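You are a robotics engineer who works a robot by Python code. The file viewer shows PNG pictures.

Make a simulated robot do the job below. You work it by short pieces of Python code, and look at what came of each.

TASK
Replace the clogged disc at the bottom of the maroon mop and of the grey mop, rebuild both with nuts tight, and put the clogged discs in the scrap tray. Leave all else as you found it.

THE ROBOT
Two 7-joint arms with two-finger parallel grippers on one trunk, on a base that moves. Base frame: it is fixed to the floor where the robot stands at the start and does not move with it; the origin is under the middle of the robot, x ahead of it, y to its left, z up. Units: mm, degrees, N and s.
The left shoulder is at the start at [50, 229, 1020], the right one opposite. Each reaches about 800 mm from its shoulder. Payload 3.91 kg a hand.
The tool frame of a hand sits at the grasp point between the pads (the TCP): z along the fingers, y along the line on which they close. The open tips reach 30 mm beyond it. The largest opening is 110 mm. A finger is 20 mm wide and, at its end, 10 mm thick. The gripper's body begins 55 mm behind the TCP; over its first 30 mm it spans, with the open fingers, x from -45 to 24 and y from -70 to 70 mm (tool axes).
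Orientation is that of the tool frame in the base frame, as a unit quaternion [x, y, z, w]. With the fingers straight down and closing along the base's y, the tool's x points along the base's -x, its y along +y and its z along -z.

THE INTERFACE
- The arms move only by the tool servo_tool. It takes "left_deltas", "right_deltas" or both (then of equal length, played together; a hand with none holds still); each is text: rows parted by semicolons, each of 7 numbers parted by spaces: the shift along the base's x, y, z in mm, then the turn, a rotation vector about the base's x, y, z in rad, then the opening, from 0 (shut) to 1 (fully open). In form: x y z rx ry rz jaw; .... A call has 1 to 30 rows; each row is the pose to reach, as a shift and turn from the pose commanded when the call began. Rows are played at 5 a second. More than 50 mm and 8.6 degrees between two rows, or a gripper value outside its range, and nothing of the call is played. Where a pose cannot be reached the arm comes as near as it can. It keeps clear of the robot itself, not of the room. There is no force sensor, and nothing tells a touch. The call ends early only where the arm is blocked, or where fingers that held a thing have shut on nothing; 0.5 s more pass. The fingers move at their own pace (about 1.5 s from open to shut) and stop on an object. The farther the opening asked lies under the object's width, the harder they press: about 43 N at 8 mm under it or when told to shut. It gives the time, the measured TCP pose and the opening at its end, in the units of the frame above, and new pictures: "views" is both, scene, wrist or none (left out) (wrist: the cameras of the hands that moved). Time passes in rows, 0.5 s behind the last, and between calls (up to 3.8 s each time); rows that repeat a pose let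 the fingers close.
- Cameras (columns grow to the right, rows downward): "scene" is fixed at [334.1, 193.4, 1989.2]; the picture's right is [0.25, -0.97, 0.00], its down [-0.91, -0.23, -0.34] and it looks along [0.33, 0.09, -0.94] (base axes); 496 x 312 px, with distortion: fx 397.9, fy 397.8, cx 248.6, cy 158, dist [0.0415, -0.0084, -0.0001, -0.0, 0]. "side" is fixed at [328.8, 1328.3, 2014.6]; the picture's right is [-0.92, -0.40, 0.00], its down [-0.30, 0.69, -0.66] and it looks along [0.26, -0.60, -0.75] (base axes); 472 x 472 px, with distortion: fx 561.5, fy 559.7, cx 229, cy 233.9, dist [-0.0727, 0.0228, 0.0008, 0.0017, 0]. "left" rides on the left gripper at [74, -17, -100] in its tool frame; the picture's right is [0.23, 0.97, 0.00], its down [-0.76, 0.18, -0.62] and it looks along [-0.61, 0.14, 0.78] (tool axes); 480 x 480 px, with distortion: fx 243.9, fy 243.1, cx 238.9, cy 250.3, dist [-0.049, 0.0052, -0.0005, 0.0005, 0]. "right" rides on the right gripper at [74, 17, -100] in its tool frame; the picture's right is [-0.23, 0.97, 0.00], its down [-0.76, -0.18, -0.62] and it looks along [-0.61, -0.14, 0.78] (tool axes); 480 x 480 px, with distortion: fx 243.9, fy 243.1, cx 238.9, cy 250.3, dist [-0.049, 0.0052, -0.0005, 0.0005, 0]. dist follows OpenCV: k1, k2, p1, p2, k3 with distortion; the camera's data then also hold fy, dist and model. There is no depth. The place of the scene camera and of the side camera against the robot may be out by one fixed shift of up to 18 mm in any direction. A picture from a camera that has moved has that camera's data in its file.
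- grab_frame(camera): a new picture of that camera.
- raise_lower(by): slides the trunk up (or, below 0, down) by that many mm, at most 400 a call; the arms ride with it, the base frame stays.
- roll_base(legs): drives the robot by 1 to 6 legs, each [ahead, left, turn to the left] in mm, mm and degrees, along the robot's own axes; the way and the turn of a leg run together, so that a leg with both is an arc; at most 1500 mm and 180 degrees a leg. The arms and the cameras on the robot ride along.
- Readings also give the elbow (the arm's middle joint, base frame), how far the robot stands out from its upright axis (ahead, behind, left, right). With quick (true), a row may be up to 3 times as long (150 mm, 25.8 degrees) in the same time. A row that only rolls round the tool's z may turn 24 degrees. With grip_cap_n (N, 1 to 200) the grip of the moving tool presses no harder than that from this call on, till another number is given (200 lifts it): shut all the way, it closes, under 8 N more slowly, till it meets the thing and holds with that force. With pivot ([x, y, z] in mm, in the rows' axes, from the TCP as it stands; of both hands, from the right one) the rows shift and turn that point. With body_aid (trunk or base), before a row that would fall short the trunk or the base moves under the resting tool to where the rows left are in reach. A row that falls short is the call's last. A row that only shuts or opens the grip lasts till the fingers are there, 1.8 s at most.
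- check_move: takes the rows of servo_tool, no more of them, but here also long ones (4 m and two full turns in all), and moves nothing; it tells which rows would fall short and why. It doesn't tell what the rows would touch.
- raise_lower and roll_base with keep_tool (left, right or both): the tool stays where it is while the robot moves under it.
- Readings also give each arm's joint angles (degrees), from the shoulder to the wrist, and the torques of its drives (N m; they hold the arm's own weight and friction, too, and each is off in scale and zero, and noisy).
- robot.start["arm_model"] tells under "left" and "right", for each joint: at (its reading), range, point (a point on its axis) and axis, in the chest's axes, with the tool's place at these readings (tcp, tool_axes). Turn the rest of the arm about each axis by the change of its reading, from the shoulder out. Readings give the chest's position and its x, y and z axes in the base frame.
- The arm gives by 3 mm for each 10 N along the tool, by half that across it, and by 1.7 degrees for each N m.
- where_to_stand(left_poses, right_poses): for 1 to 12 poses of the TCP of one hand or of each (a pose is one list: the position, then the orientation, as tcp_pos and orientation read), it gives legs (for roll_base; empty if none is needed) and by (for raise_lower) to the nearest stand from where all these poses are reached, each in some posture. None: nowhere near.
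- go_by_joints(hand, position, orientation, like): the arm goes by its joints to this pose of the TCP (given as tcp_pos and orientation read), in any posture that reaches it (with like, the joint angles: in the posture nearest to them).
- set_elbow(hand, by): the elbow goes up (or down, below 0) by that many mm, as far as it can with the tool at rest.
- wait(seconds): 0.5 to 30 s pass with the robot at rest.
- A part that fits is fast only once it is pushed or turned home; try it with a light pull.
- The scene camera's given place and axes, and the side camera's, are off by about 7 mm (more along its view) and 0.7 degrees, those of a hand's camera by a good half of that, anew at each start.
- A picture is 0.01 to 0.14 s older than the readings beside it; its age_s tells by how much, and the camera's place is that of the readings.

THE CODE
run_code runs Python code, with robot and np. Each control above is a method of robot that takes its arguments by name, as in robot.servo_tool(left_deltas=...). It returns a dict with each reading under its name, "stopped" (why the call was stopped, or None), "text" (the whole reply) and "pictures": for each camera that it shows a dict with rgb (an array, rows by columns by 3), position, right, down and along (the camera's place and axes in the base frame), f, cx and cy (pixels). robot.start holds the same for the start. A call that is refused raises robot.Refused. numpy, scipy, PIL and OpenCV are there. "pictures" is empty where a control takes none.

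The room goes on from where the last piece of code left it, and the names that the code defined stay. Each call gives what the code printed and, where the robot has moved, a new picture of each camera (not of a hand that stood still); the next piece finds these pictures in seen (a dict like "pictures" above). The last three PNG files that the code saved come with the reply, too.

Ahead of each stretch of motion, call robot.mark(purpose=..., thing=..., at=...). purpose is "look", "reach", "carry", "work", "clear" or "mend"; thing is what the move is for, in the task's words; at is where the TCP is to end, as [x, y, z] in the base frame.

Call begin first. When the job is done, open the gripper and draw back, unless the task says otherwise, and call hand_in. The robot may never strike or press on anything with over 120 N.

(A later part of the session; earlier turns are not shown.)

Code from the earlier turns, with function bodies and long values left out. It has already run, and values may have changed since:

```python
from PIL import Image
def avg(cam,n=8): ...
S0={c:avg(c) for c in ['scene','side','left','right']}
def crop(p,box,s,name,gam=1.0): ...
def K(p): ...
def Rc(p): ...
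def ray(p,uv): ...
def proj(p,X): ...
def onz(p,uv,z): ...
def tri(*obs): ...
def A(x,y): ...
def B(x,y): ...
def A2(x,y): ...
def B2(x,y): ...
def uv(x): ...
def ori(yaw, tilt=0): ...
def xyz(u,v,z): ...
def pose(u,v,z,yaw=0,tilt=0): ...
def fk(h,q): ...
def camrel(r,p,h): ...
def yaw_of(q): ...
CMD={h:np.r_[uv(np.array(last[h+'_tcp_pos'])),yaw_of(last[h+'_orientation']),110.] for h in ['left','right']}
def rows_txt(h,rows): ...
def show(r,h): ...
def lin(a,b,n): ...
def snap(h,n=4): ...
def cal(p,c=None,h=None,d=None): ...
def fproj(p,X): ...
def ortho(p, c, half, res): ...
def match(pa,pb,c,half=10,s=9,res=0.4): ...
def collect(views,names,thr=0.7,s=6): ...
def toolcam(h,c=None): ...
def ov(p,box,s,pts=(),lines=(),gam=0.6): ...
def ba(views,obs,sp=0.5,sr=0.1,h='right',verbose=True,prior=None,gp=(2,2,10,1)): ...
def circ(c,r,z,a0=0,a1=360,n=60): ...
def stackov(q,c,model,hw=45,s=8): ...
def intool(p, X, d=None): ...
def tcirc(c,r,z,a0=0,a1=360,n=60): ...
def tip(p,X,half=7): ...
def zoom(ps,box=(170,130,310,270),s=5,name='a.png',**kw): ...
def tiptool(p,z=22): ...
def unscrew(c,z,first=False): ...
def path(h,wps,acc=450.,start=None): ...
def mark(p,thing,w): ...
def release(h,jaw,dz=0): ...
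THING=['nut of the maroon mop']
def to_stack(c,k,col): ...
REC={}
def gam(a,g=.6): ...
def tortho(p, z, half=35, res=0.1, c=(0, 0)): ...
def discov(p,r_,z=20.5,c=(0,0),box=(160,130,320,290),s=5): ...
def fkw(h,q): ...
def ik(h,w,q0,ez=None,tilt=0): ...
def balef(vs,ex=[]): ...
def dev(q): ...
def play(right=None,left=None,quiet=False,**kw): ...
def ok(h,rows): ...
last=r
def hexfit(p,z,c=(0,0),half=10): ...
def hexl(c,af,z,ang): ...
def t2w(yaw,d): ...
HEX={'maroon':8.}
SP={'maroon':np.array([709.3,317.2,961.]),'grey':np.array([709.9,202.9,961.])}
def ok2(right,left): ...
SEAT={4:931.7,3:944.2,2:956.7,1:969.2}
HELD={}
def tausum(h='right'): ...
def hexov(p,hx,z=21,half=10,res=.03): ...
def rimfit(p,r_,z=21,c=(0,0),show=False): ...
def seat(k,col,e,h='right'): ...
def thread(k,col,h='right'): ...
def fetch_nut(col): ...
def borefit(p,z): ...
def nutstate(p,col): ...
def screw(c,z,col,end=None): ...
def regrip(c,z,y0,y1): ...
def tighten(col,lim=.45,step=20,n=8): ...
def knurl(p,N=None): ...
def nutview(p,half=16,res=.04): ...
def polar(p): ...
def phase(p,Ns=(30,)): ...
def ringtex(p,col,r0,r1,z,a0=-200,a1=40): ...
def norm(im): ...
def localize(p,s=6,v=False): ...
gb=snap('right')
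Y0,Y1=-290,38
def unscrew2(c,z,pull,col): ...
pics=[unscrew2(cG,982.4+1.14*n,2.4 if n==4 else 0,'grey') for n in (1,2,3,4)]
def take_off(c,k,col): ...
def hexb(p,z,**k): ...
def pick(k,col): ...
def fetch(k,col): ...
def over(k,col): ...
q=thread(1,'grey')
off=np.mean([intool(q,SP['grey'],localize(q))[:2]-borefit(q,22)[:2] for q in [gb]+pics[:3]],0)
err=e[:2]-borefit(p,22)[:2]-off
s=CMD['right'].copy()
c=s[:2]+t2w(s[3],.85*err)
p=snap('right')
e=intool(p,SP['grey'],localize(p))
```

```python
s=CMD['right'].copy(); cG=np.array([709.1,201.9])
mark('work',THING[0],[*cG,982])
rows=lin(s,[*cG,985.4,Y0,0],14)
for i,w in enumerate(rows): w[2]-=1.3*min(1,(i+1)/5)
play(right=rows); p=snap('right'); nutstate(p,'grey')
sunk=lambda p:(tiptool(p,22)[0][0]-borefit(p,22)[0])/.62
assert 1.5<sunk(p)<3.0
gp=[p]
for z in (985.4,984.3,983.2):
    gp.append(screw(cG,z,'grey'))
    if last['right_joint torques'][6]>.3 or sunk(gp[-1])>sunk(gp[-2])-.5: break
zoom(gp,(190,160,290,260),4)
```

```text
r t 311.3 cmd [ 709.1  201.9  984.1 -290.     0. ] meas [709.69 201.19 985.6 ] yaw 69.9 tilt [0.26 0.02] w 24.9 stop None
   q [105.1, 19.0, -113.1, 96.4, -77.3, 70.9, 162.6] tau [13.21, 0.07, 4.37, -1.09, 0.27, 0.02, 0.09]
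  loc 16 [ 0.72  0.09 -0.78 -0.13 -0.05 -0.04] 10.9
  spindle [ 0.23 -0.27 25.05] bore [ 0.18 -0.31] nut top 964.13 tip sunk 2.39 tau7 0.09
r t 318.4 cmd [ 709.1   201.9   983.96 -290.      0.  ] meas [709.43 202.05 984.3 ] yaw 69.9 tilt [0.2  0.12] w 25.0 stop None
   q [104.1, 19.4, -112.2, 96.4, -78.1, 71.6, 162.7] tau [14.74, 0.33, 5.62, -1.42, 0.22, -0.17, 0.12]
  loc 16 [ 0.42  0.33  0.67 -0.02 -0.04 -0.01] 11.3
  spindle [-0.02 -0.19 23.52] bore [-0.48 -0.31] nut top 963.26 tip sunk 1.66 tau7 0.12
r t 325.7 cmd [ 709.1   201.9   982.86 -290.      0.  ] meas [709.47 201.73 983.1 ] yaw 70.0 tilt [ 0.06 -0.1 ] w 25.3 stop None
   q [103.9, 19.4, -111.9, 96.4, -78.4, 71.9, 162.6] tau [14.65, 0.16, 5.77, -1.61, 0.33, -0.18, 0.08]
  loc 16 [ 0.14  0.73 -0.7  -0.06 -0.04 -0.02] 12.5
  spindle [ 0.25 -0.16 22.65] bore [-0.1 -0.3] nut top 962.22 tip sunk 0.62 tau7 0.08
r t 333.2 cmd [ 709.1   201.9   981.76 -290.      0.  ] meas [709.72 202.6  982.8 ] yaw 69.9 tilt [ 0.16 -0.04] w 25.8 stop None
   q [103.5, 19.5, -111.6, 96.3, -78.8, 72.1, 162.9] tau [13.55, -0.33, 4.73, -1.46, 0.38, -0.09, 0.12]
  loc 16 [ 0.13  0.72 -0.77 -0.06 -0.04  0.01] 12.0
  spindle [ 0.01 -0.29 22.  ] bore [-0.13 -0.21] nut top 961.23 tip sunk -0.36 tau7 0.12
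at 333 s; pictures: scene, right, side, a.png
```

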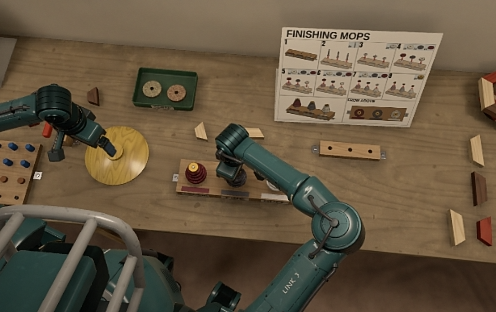

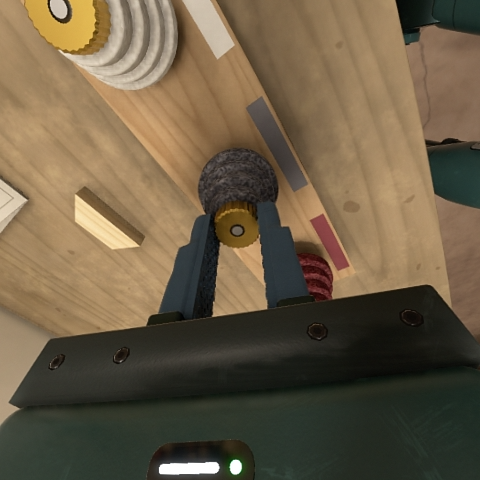

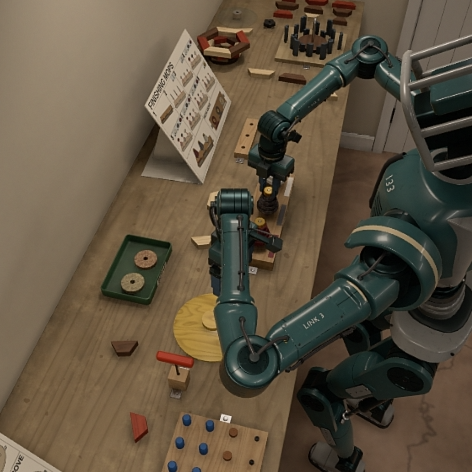

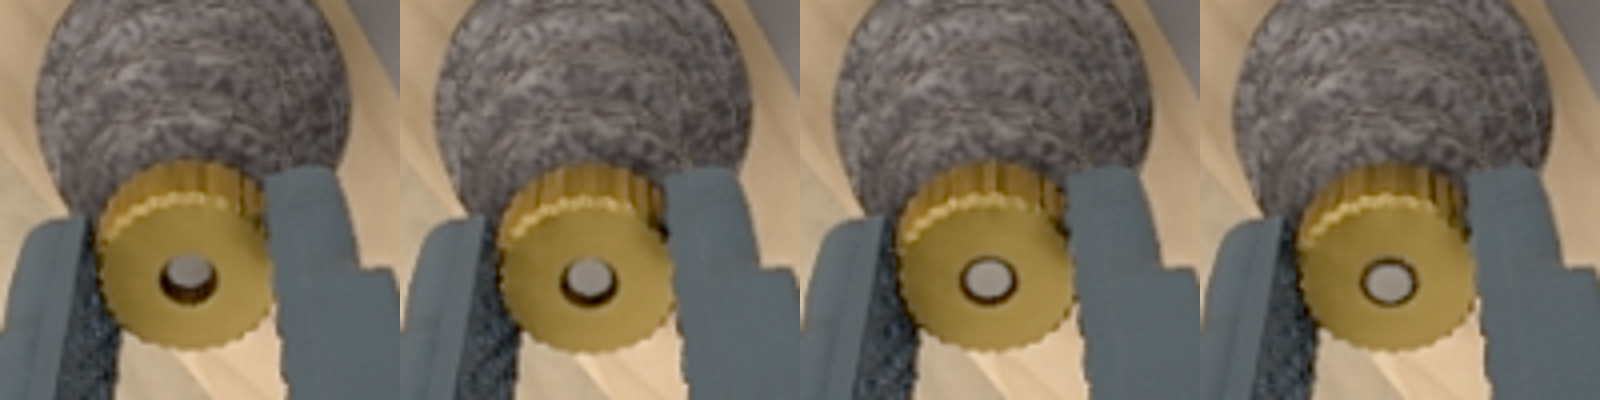

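```python
regrip(cG,982.2,-62,-192)
hi=0; tp=[]
for i in range(4):
    e=CMD['right'].copy(); e[3]-=19.3; e[2]-=.06; play(right=[e],quiet=True)
    t7=last['right_joint torques'][6]; print(e[3],'yaw %.1f'%(yaw_of(last['right_orientation'])),'tau7',t7,'w',last['right_width']); tp.append(snap('right')); nutstate(tp[-1],'grey')
    hi+=t7>.24
    if hi>=3: break
Image.fromarray(np.hstack([nutview(q) for q in tp[-2:]])).save('a.png')
```

```text
r t 338.0 cmd [ 709.1   201.9   981.75 -192.      0.  ] meas [708.88 201.22 982.5 ] yaw 168.1 tilt [-0.04 -0.23] w 25.9 stop None
   q [99.7, 20.6, -106.7, 96.1, -82.3, 76.2, 65.2] tau [13.94, 0.52, 6.54, -1.18, 0.38, -0.18, 0.15]
-211.3 yaw 148.9 tau7 0.3 w 25.9
  loc 6 [-0.17 -0.3   0.41 -0.03 -0.01  0.08] 3.9
  spindle [-0.77 -0.19 21.19] bore [-1.56 -0.33] nut top 961.47 tip sunk 1.32 tau7 0.3
-230.60000000000002 yaw 129.9 tau7 0.36 w 26.1
  loc 11 [-0.38 -0.22  0.38 -0.06 -0.05  0.  ] 6.2
  spindle [-0.21 -0.21 21.3 ] bore [-0.25 -0.57] nut top 960.37 tip sunk -1.22 tau7 0.36
-249.90000000000003 yaw 110.2 tau7 0.31 w 24.9
  loc 8 [-0.49 -0.07  0.83 -0.01  0.02 -0.  ] 3.4
  spindle [ 0.75 -0.3  21.17] bore [ 0.38 -0.14] nut top 960.76 tip sunk -0.86 tau7 0.31
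at 340 s; pictures: scene, right, side, a.png
```

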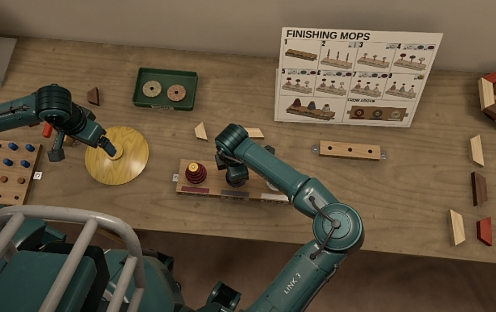

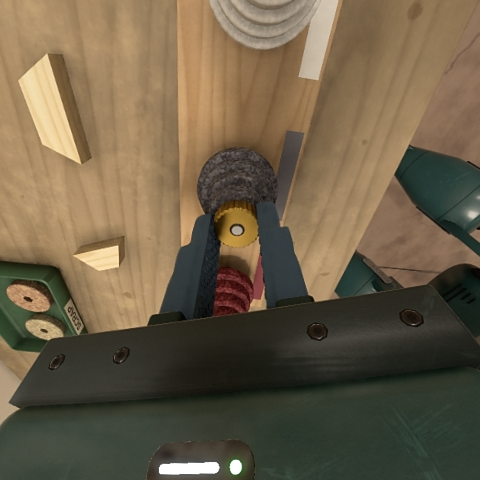

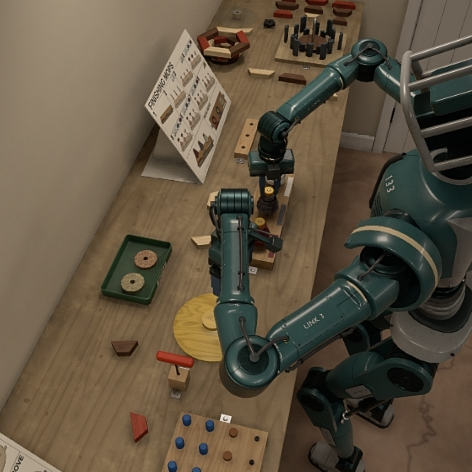

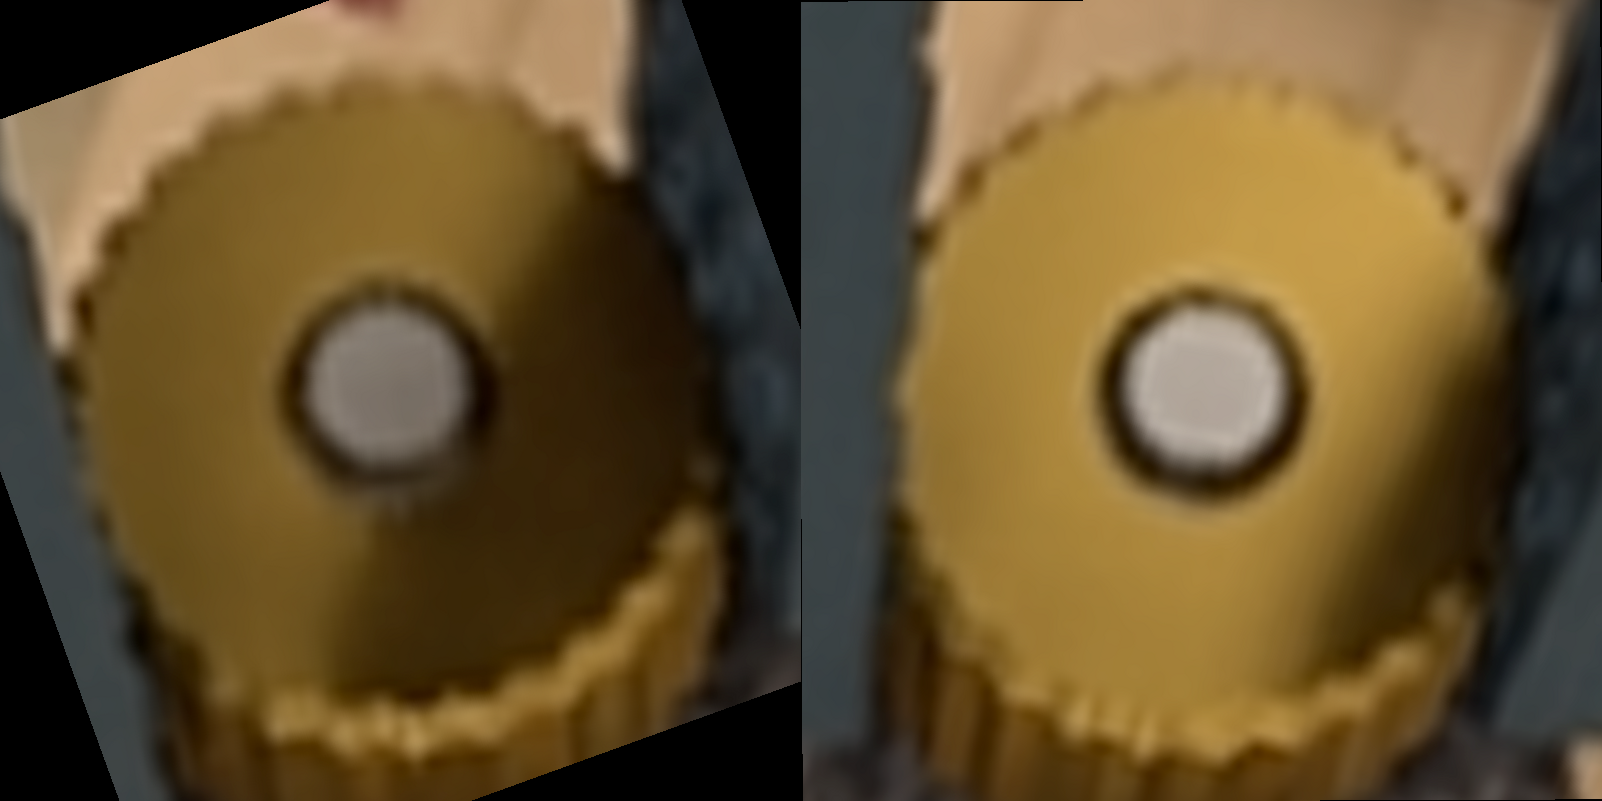

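```python
release('right',40,.5)
s=CMD['right'].copy(); mark('clear',THING[0],[630,130,1080])
rows=path('right',[([*s[:2],1035,s[3],60],120,20),([630,130,1080,s[3]+30,110],180,0)]); ok('right',rows)
play(right=rows)
E={c:avg(c,6) for c in ('scene','side','right','left')}
Image.fromarray(np.vstack([S0['scene']['rgb'][20:260],E['scene']['rgb'][20:260]])).resize((1488,1440),Image.LANCZOS).save('a.png')
crop(E['right'],(0,0,480,330),3,'b.png',.7)
Image.fromarray(np.hstack([S0['side']['rgb'][:,40:380],E['side']['rgb'][:,40:380]])).resize((1700,1180),Image.LANCZOS).save('c.png')
```

```text
r t 342.9 cmd [ 630.   130.  1080.  -219.9  110. ] meas [ 629.67  131.12 1080.  ] yaw 140.3 tilt [0.15 0.06] w 109.8 stop None
   q [112.2, 41.2, -102.4, 114.4, -73.9, 85.4, 90.6] tau [11.29, -1.68, 5.66, -1.87, 0.27, -0.04, 0.09]
at 343 s; pictures: scene, right, side, a.png, b.png, c.png
```

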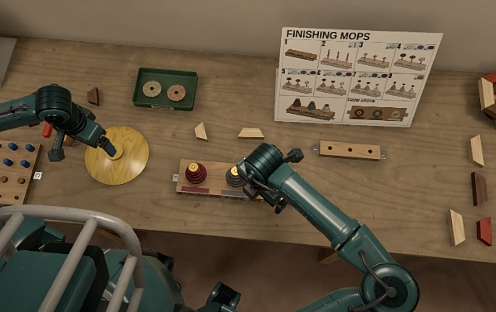

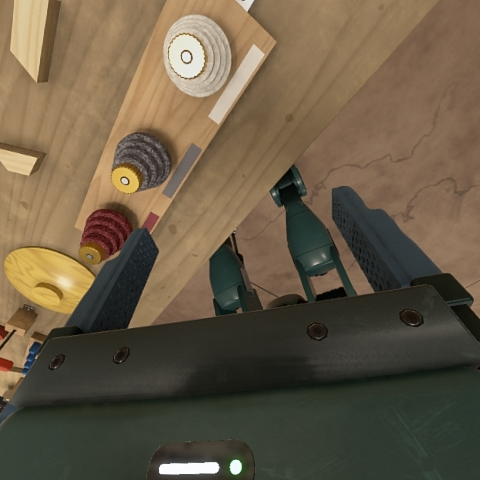

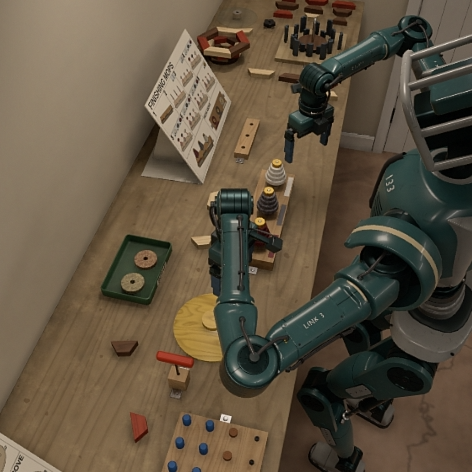

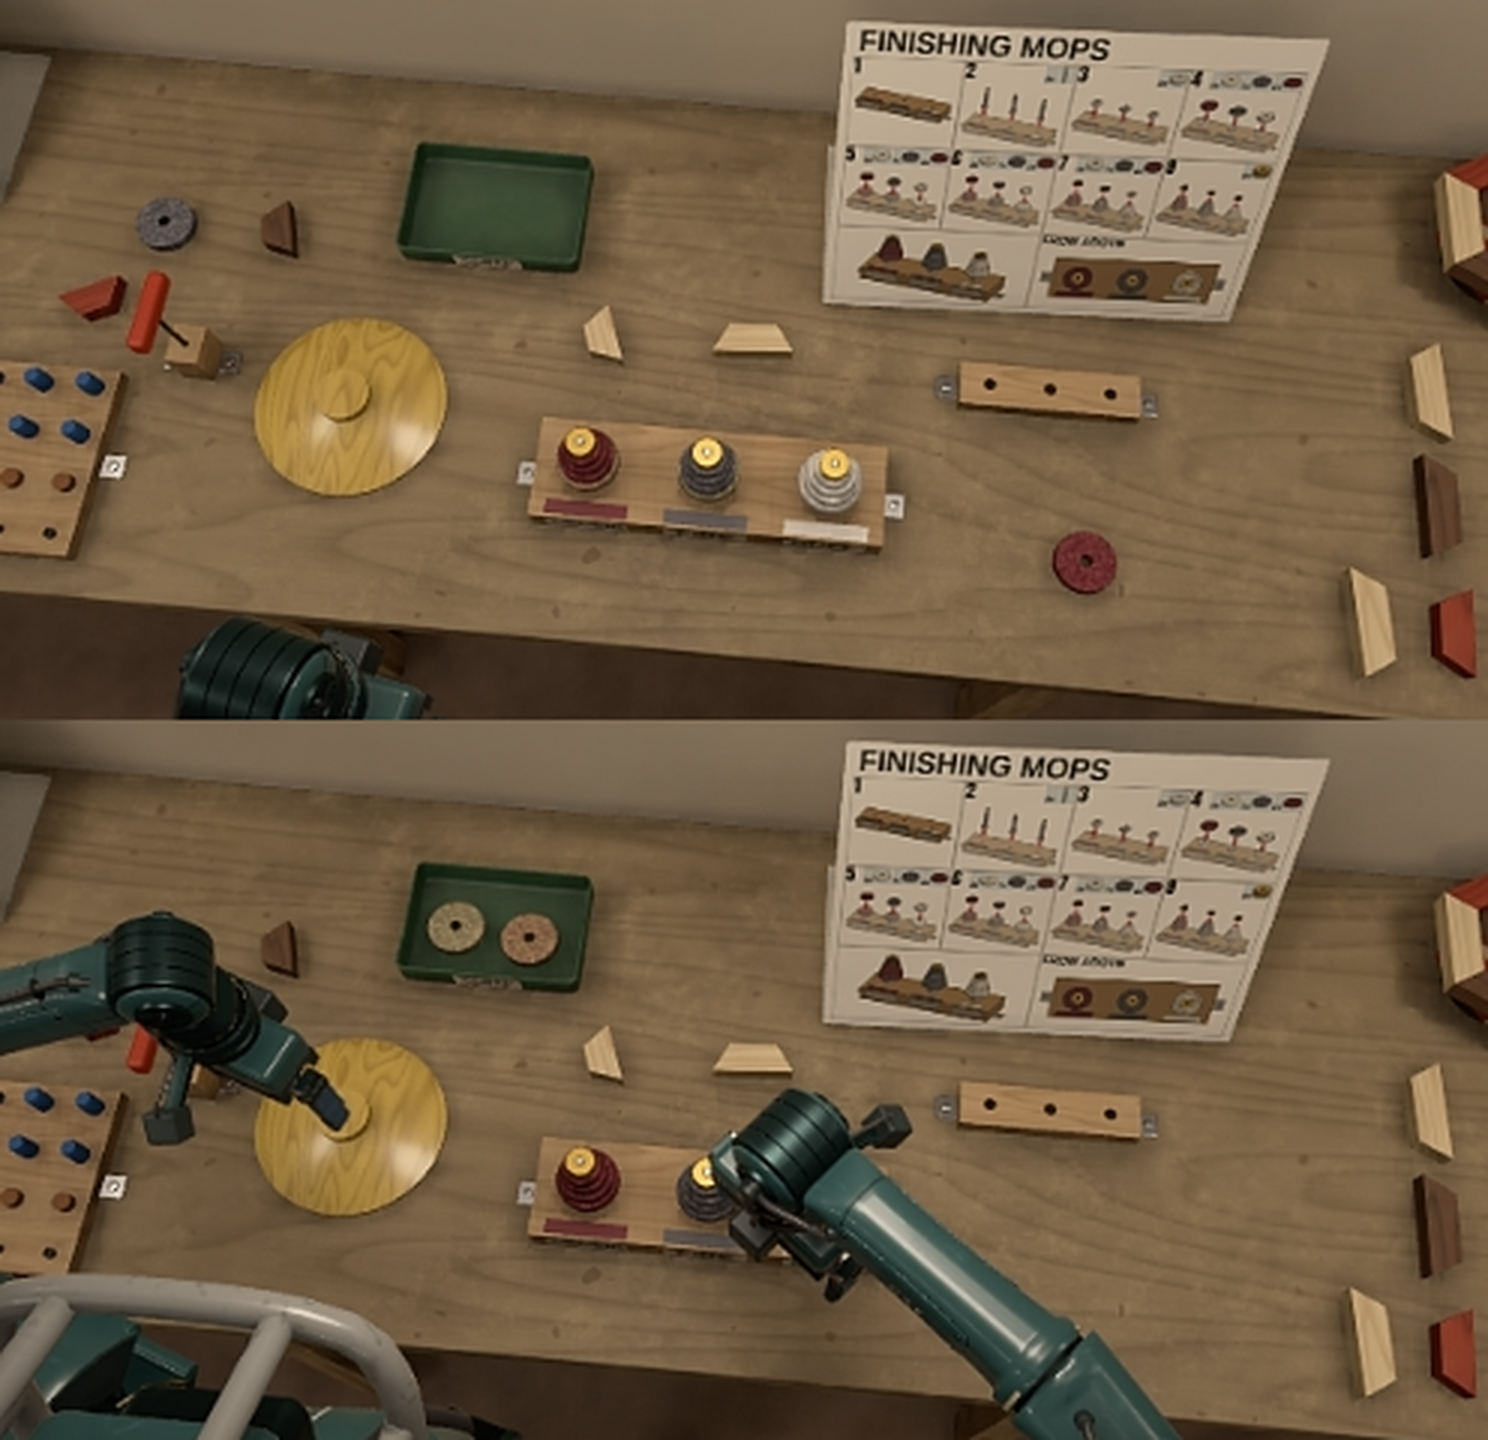

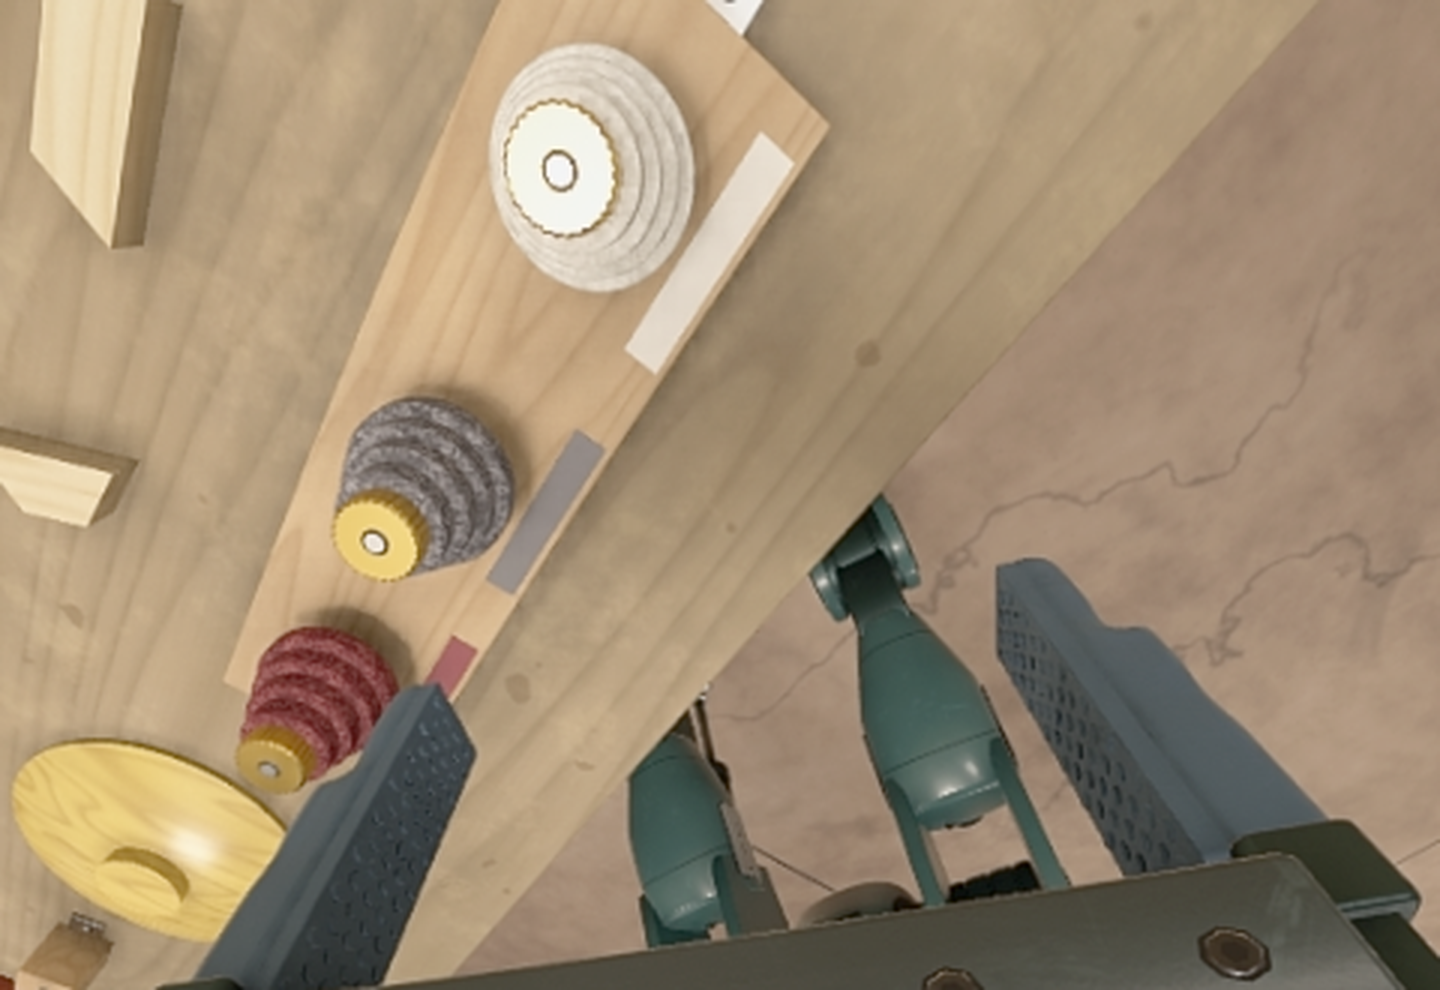

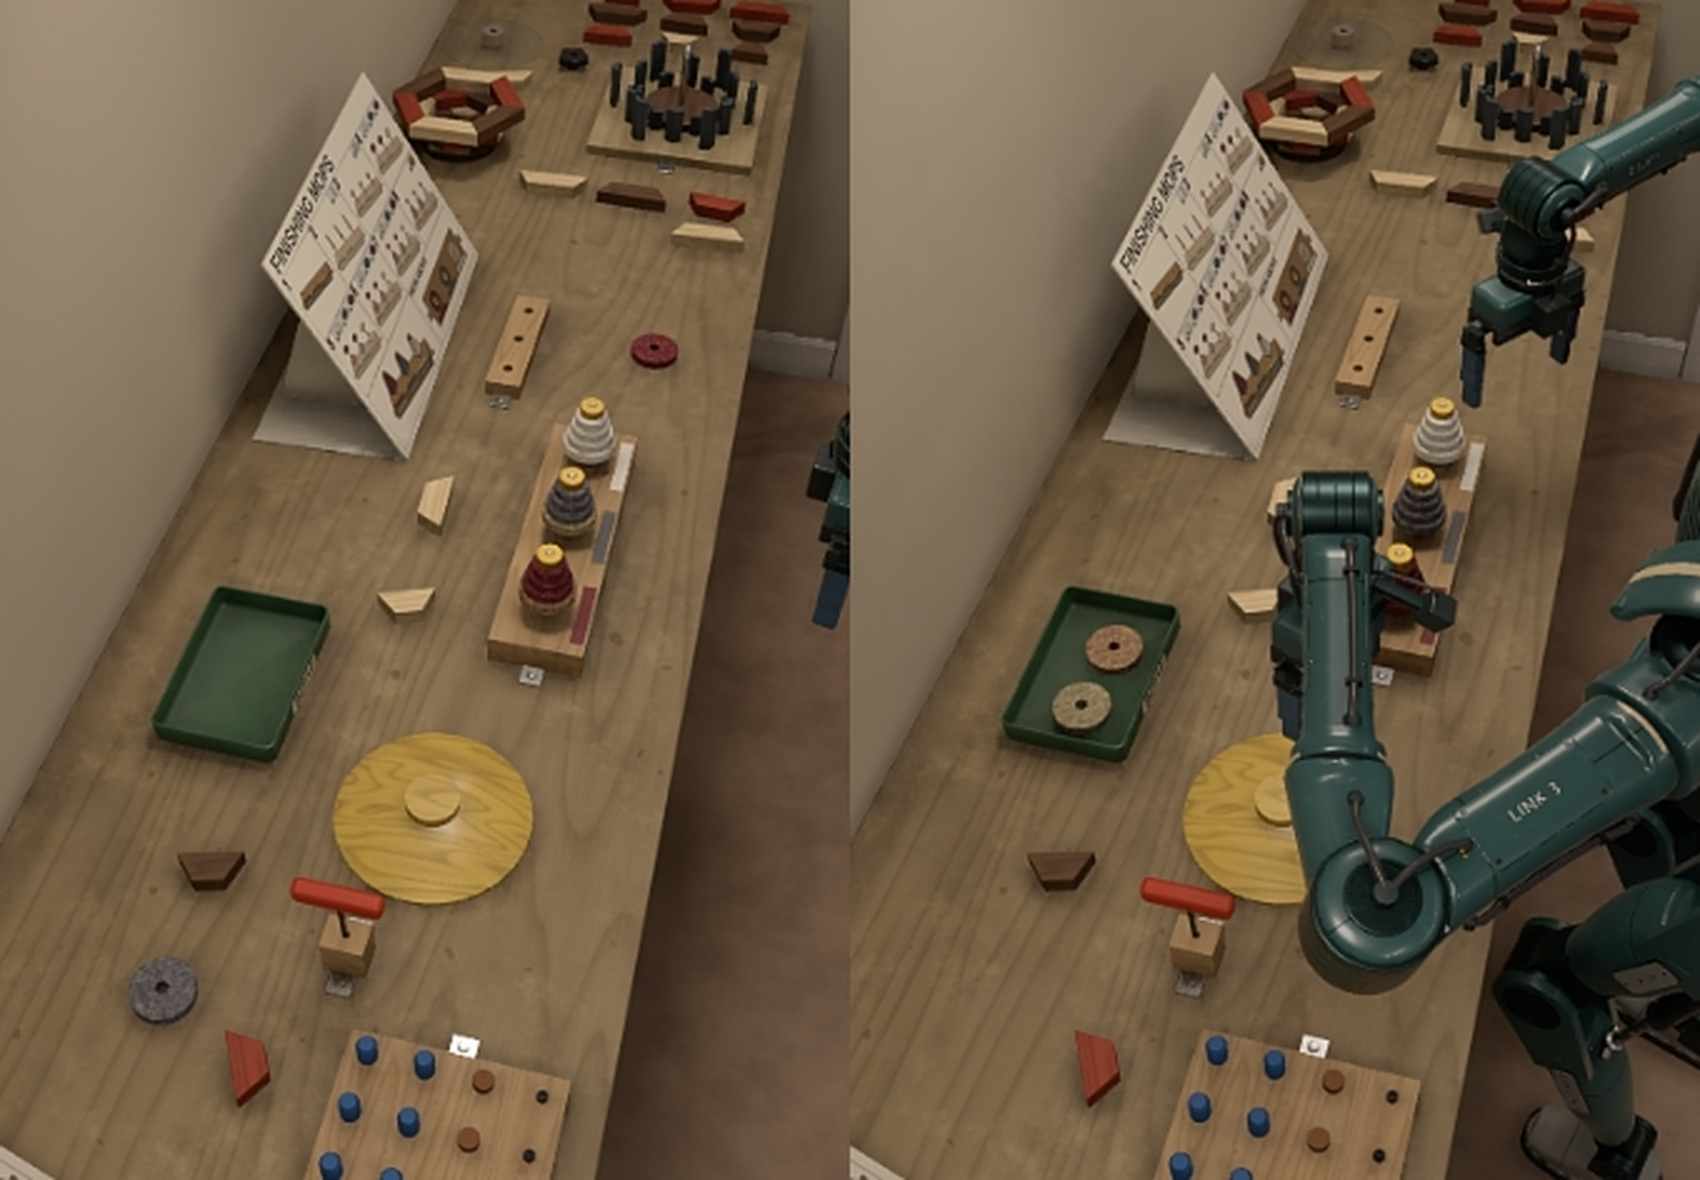

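Request:
hand_in()

```text
Handed in.
```

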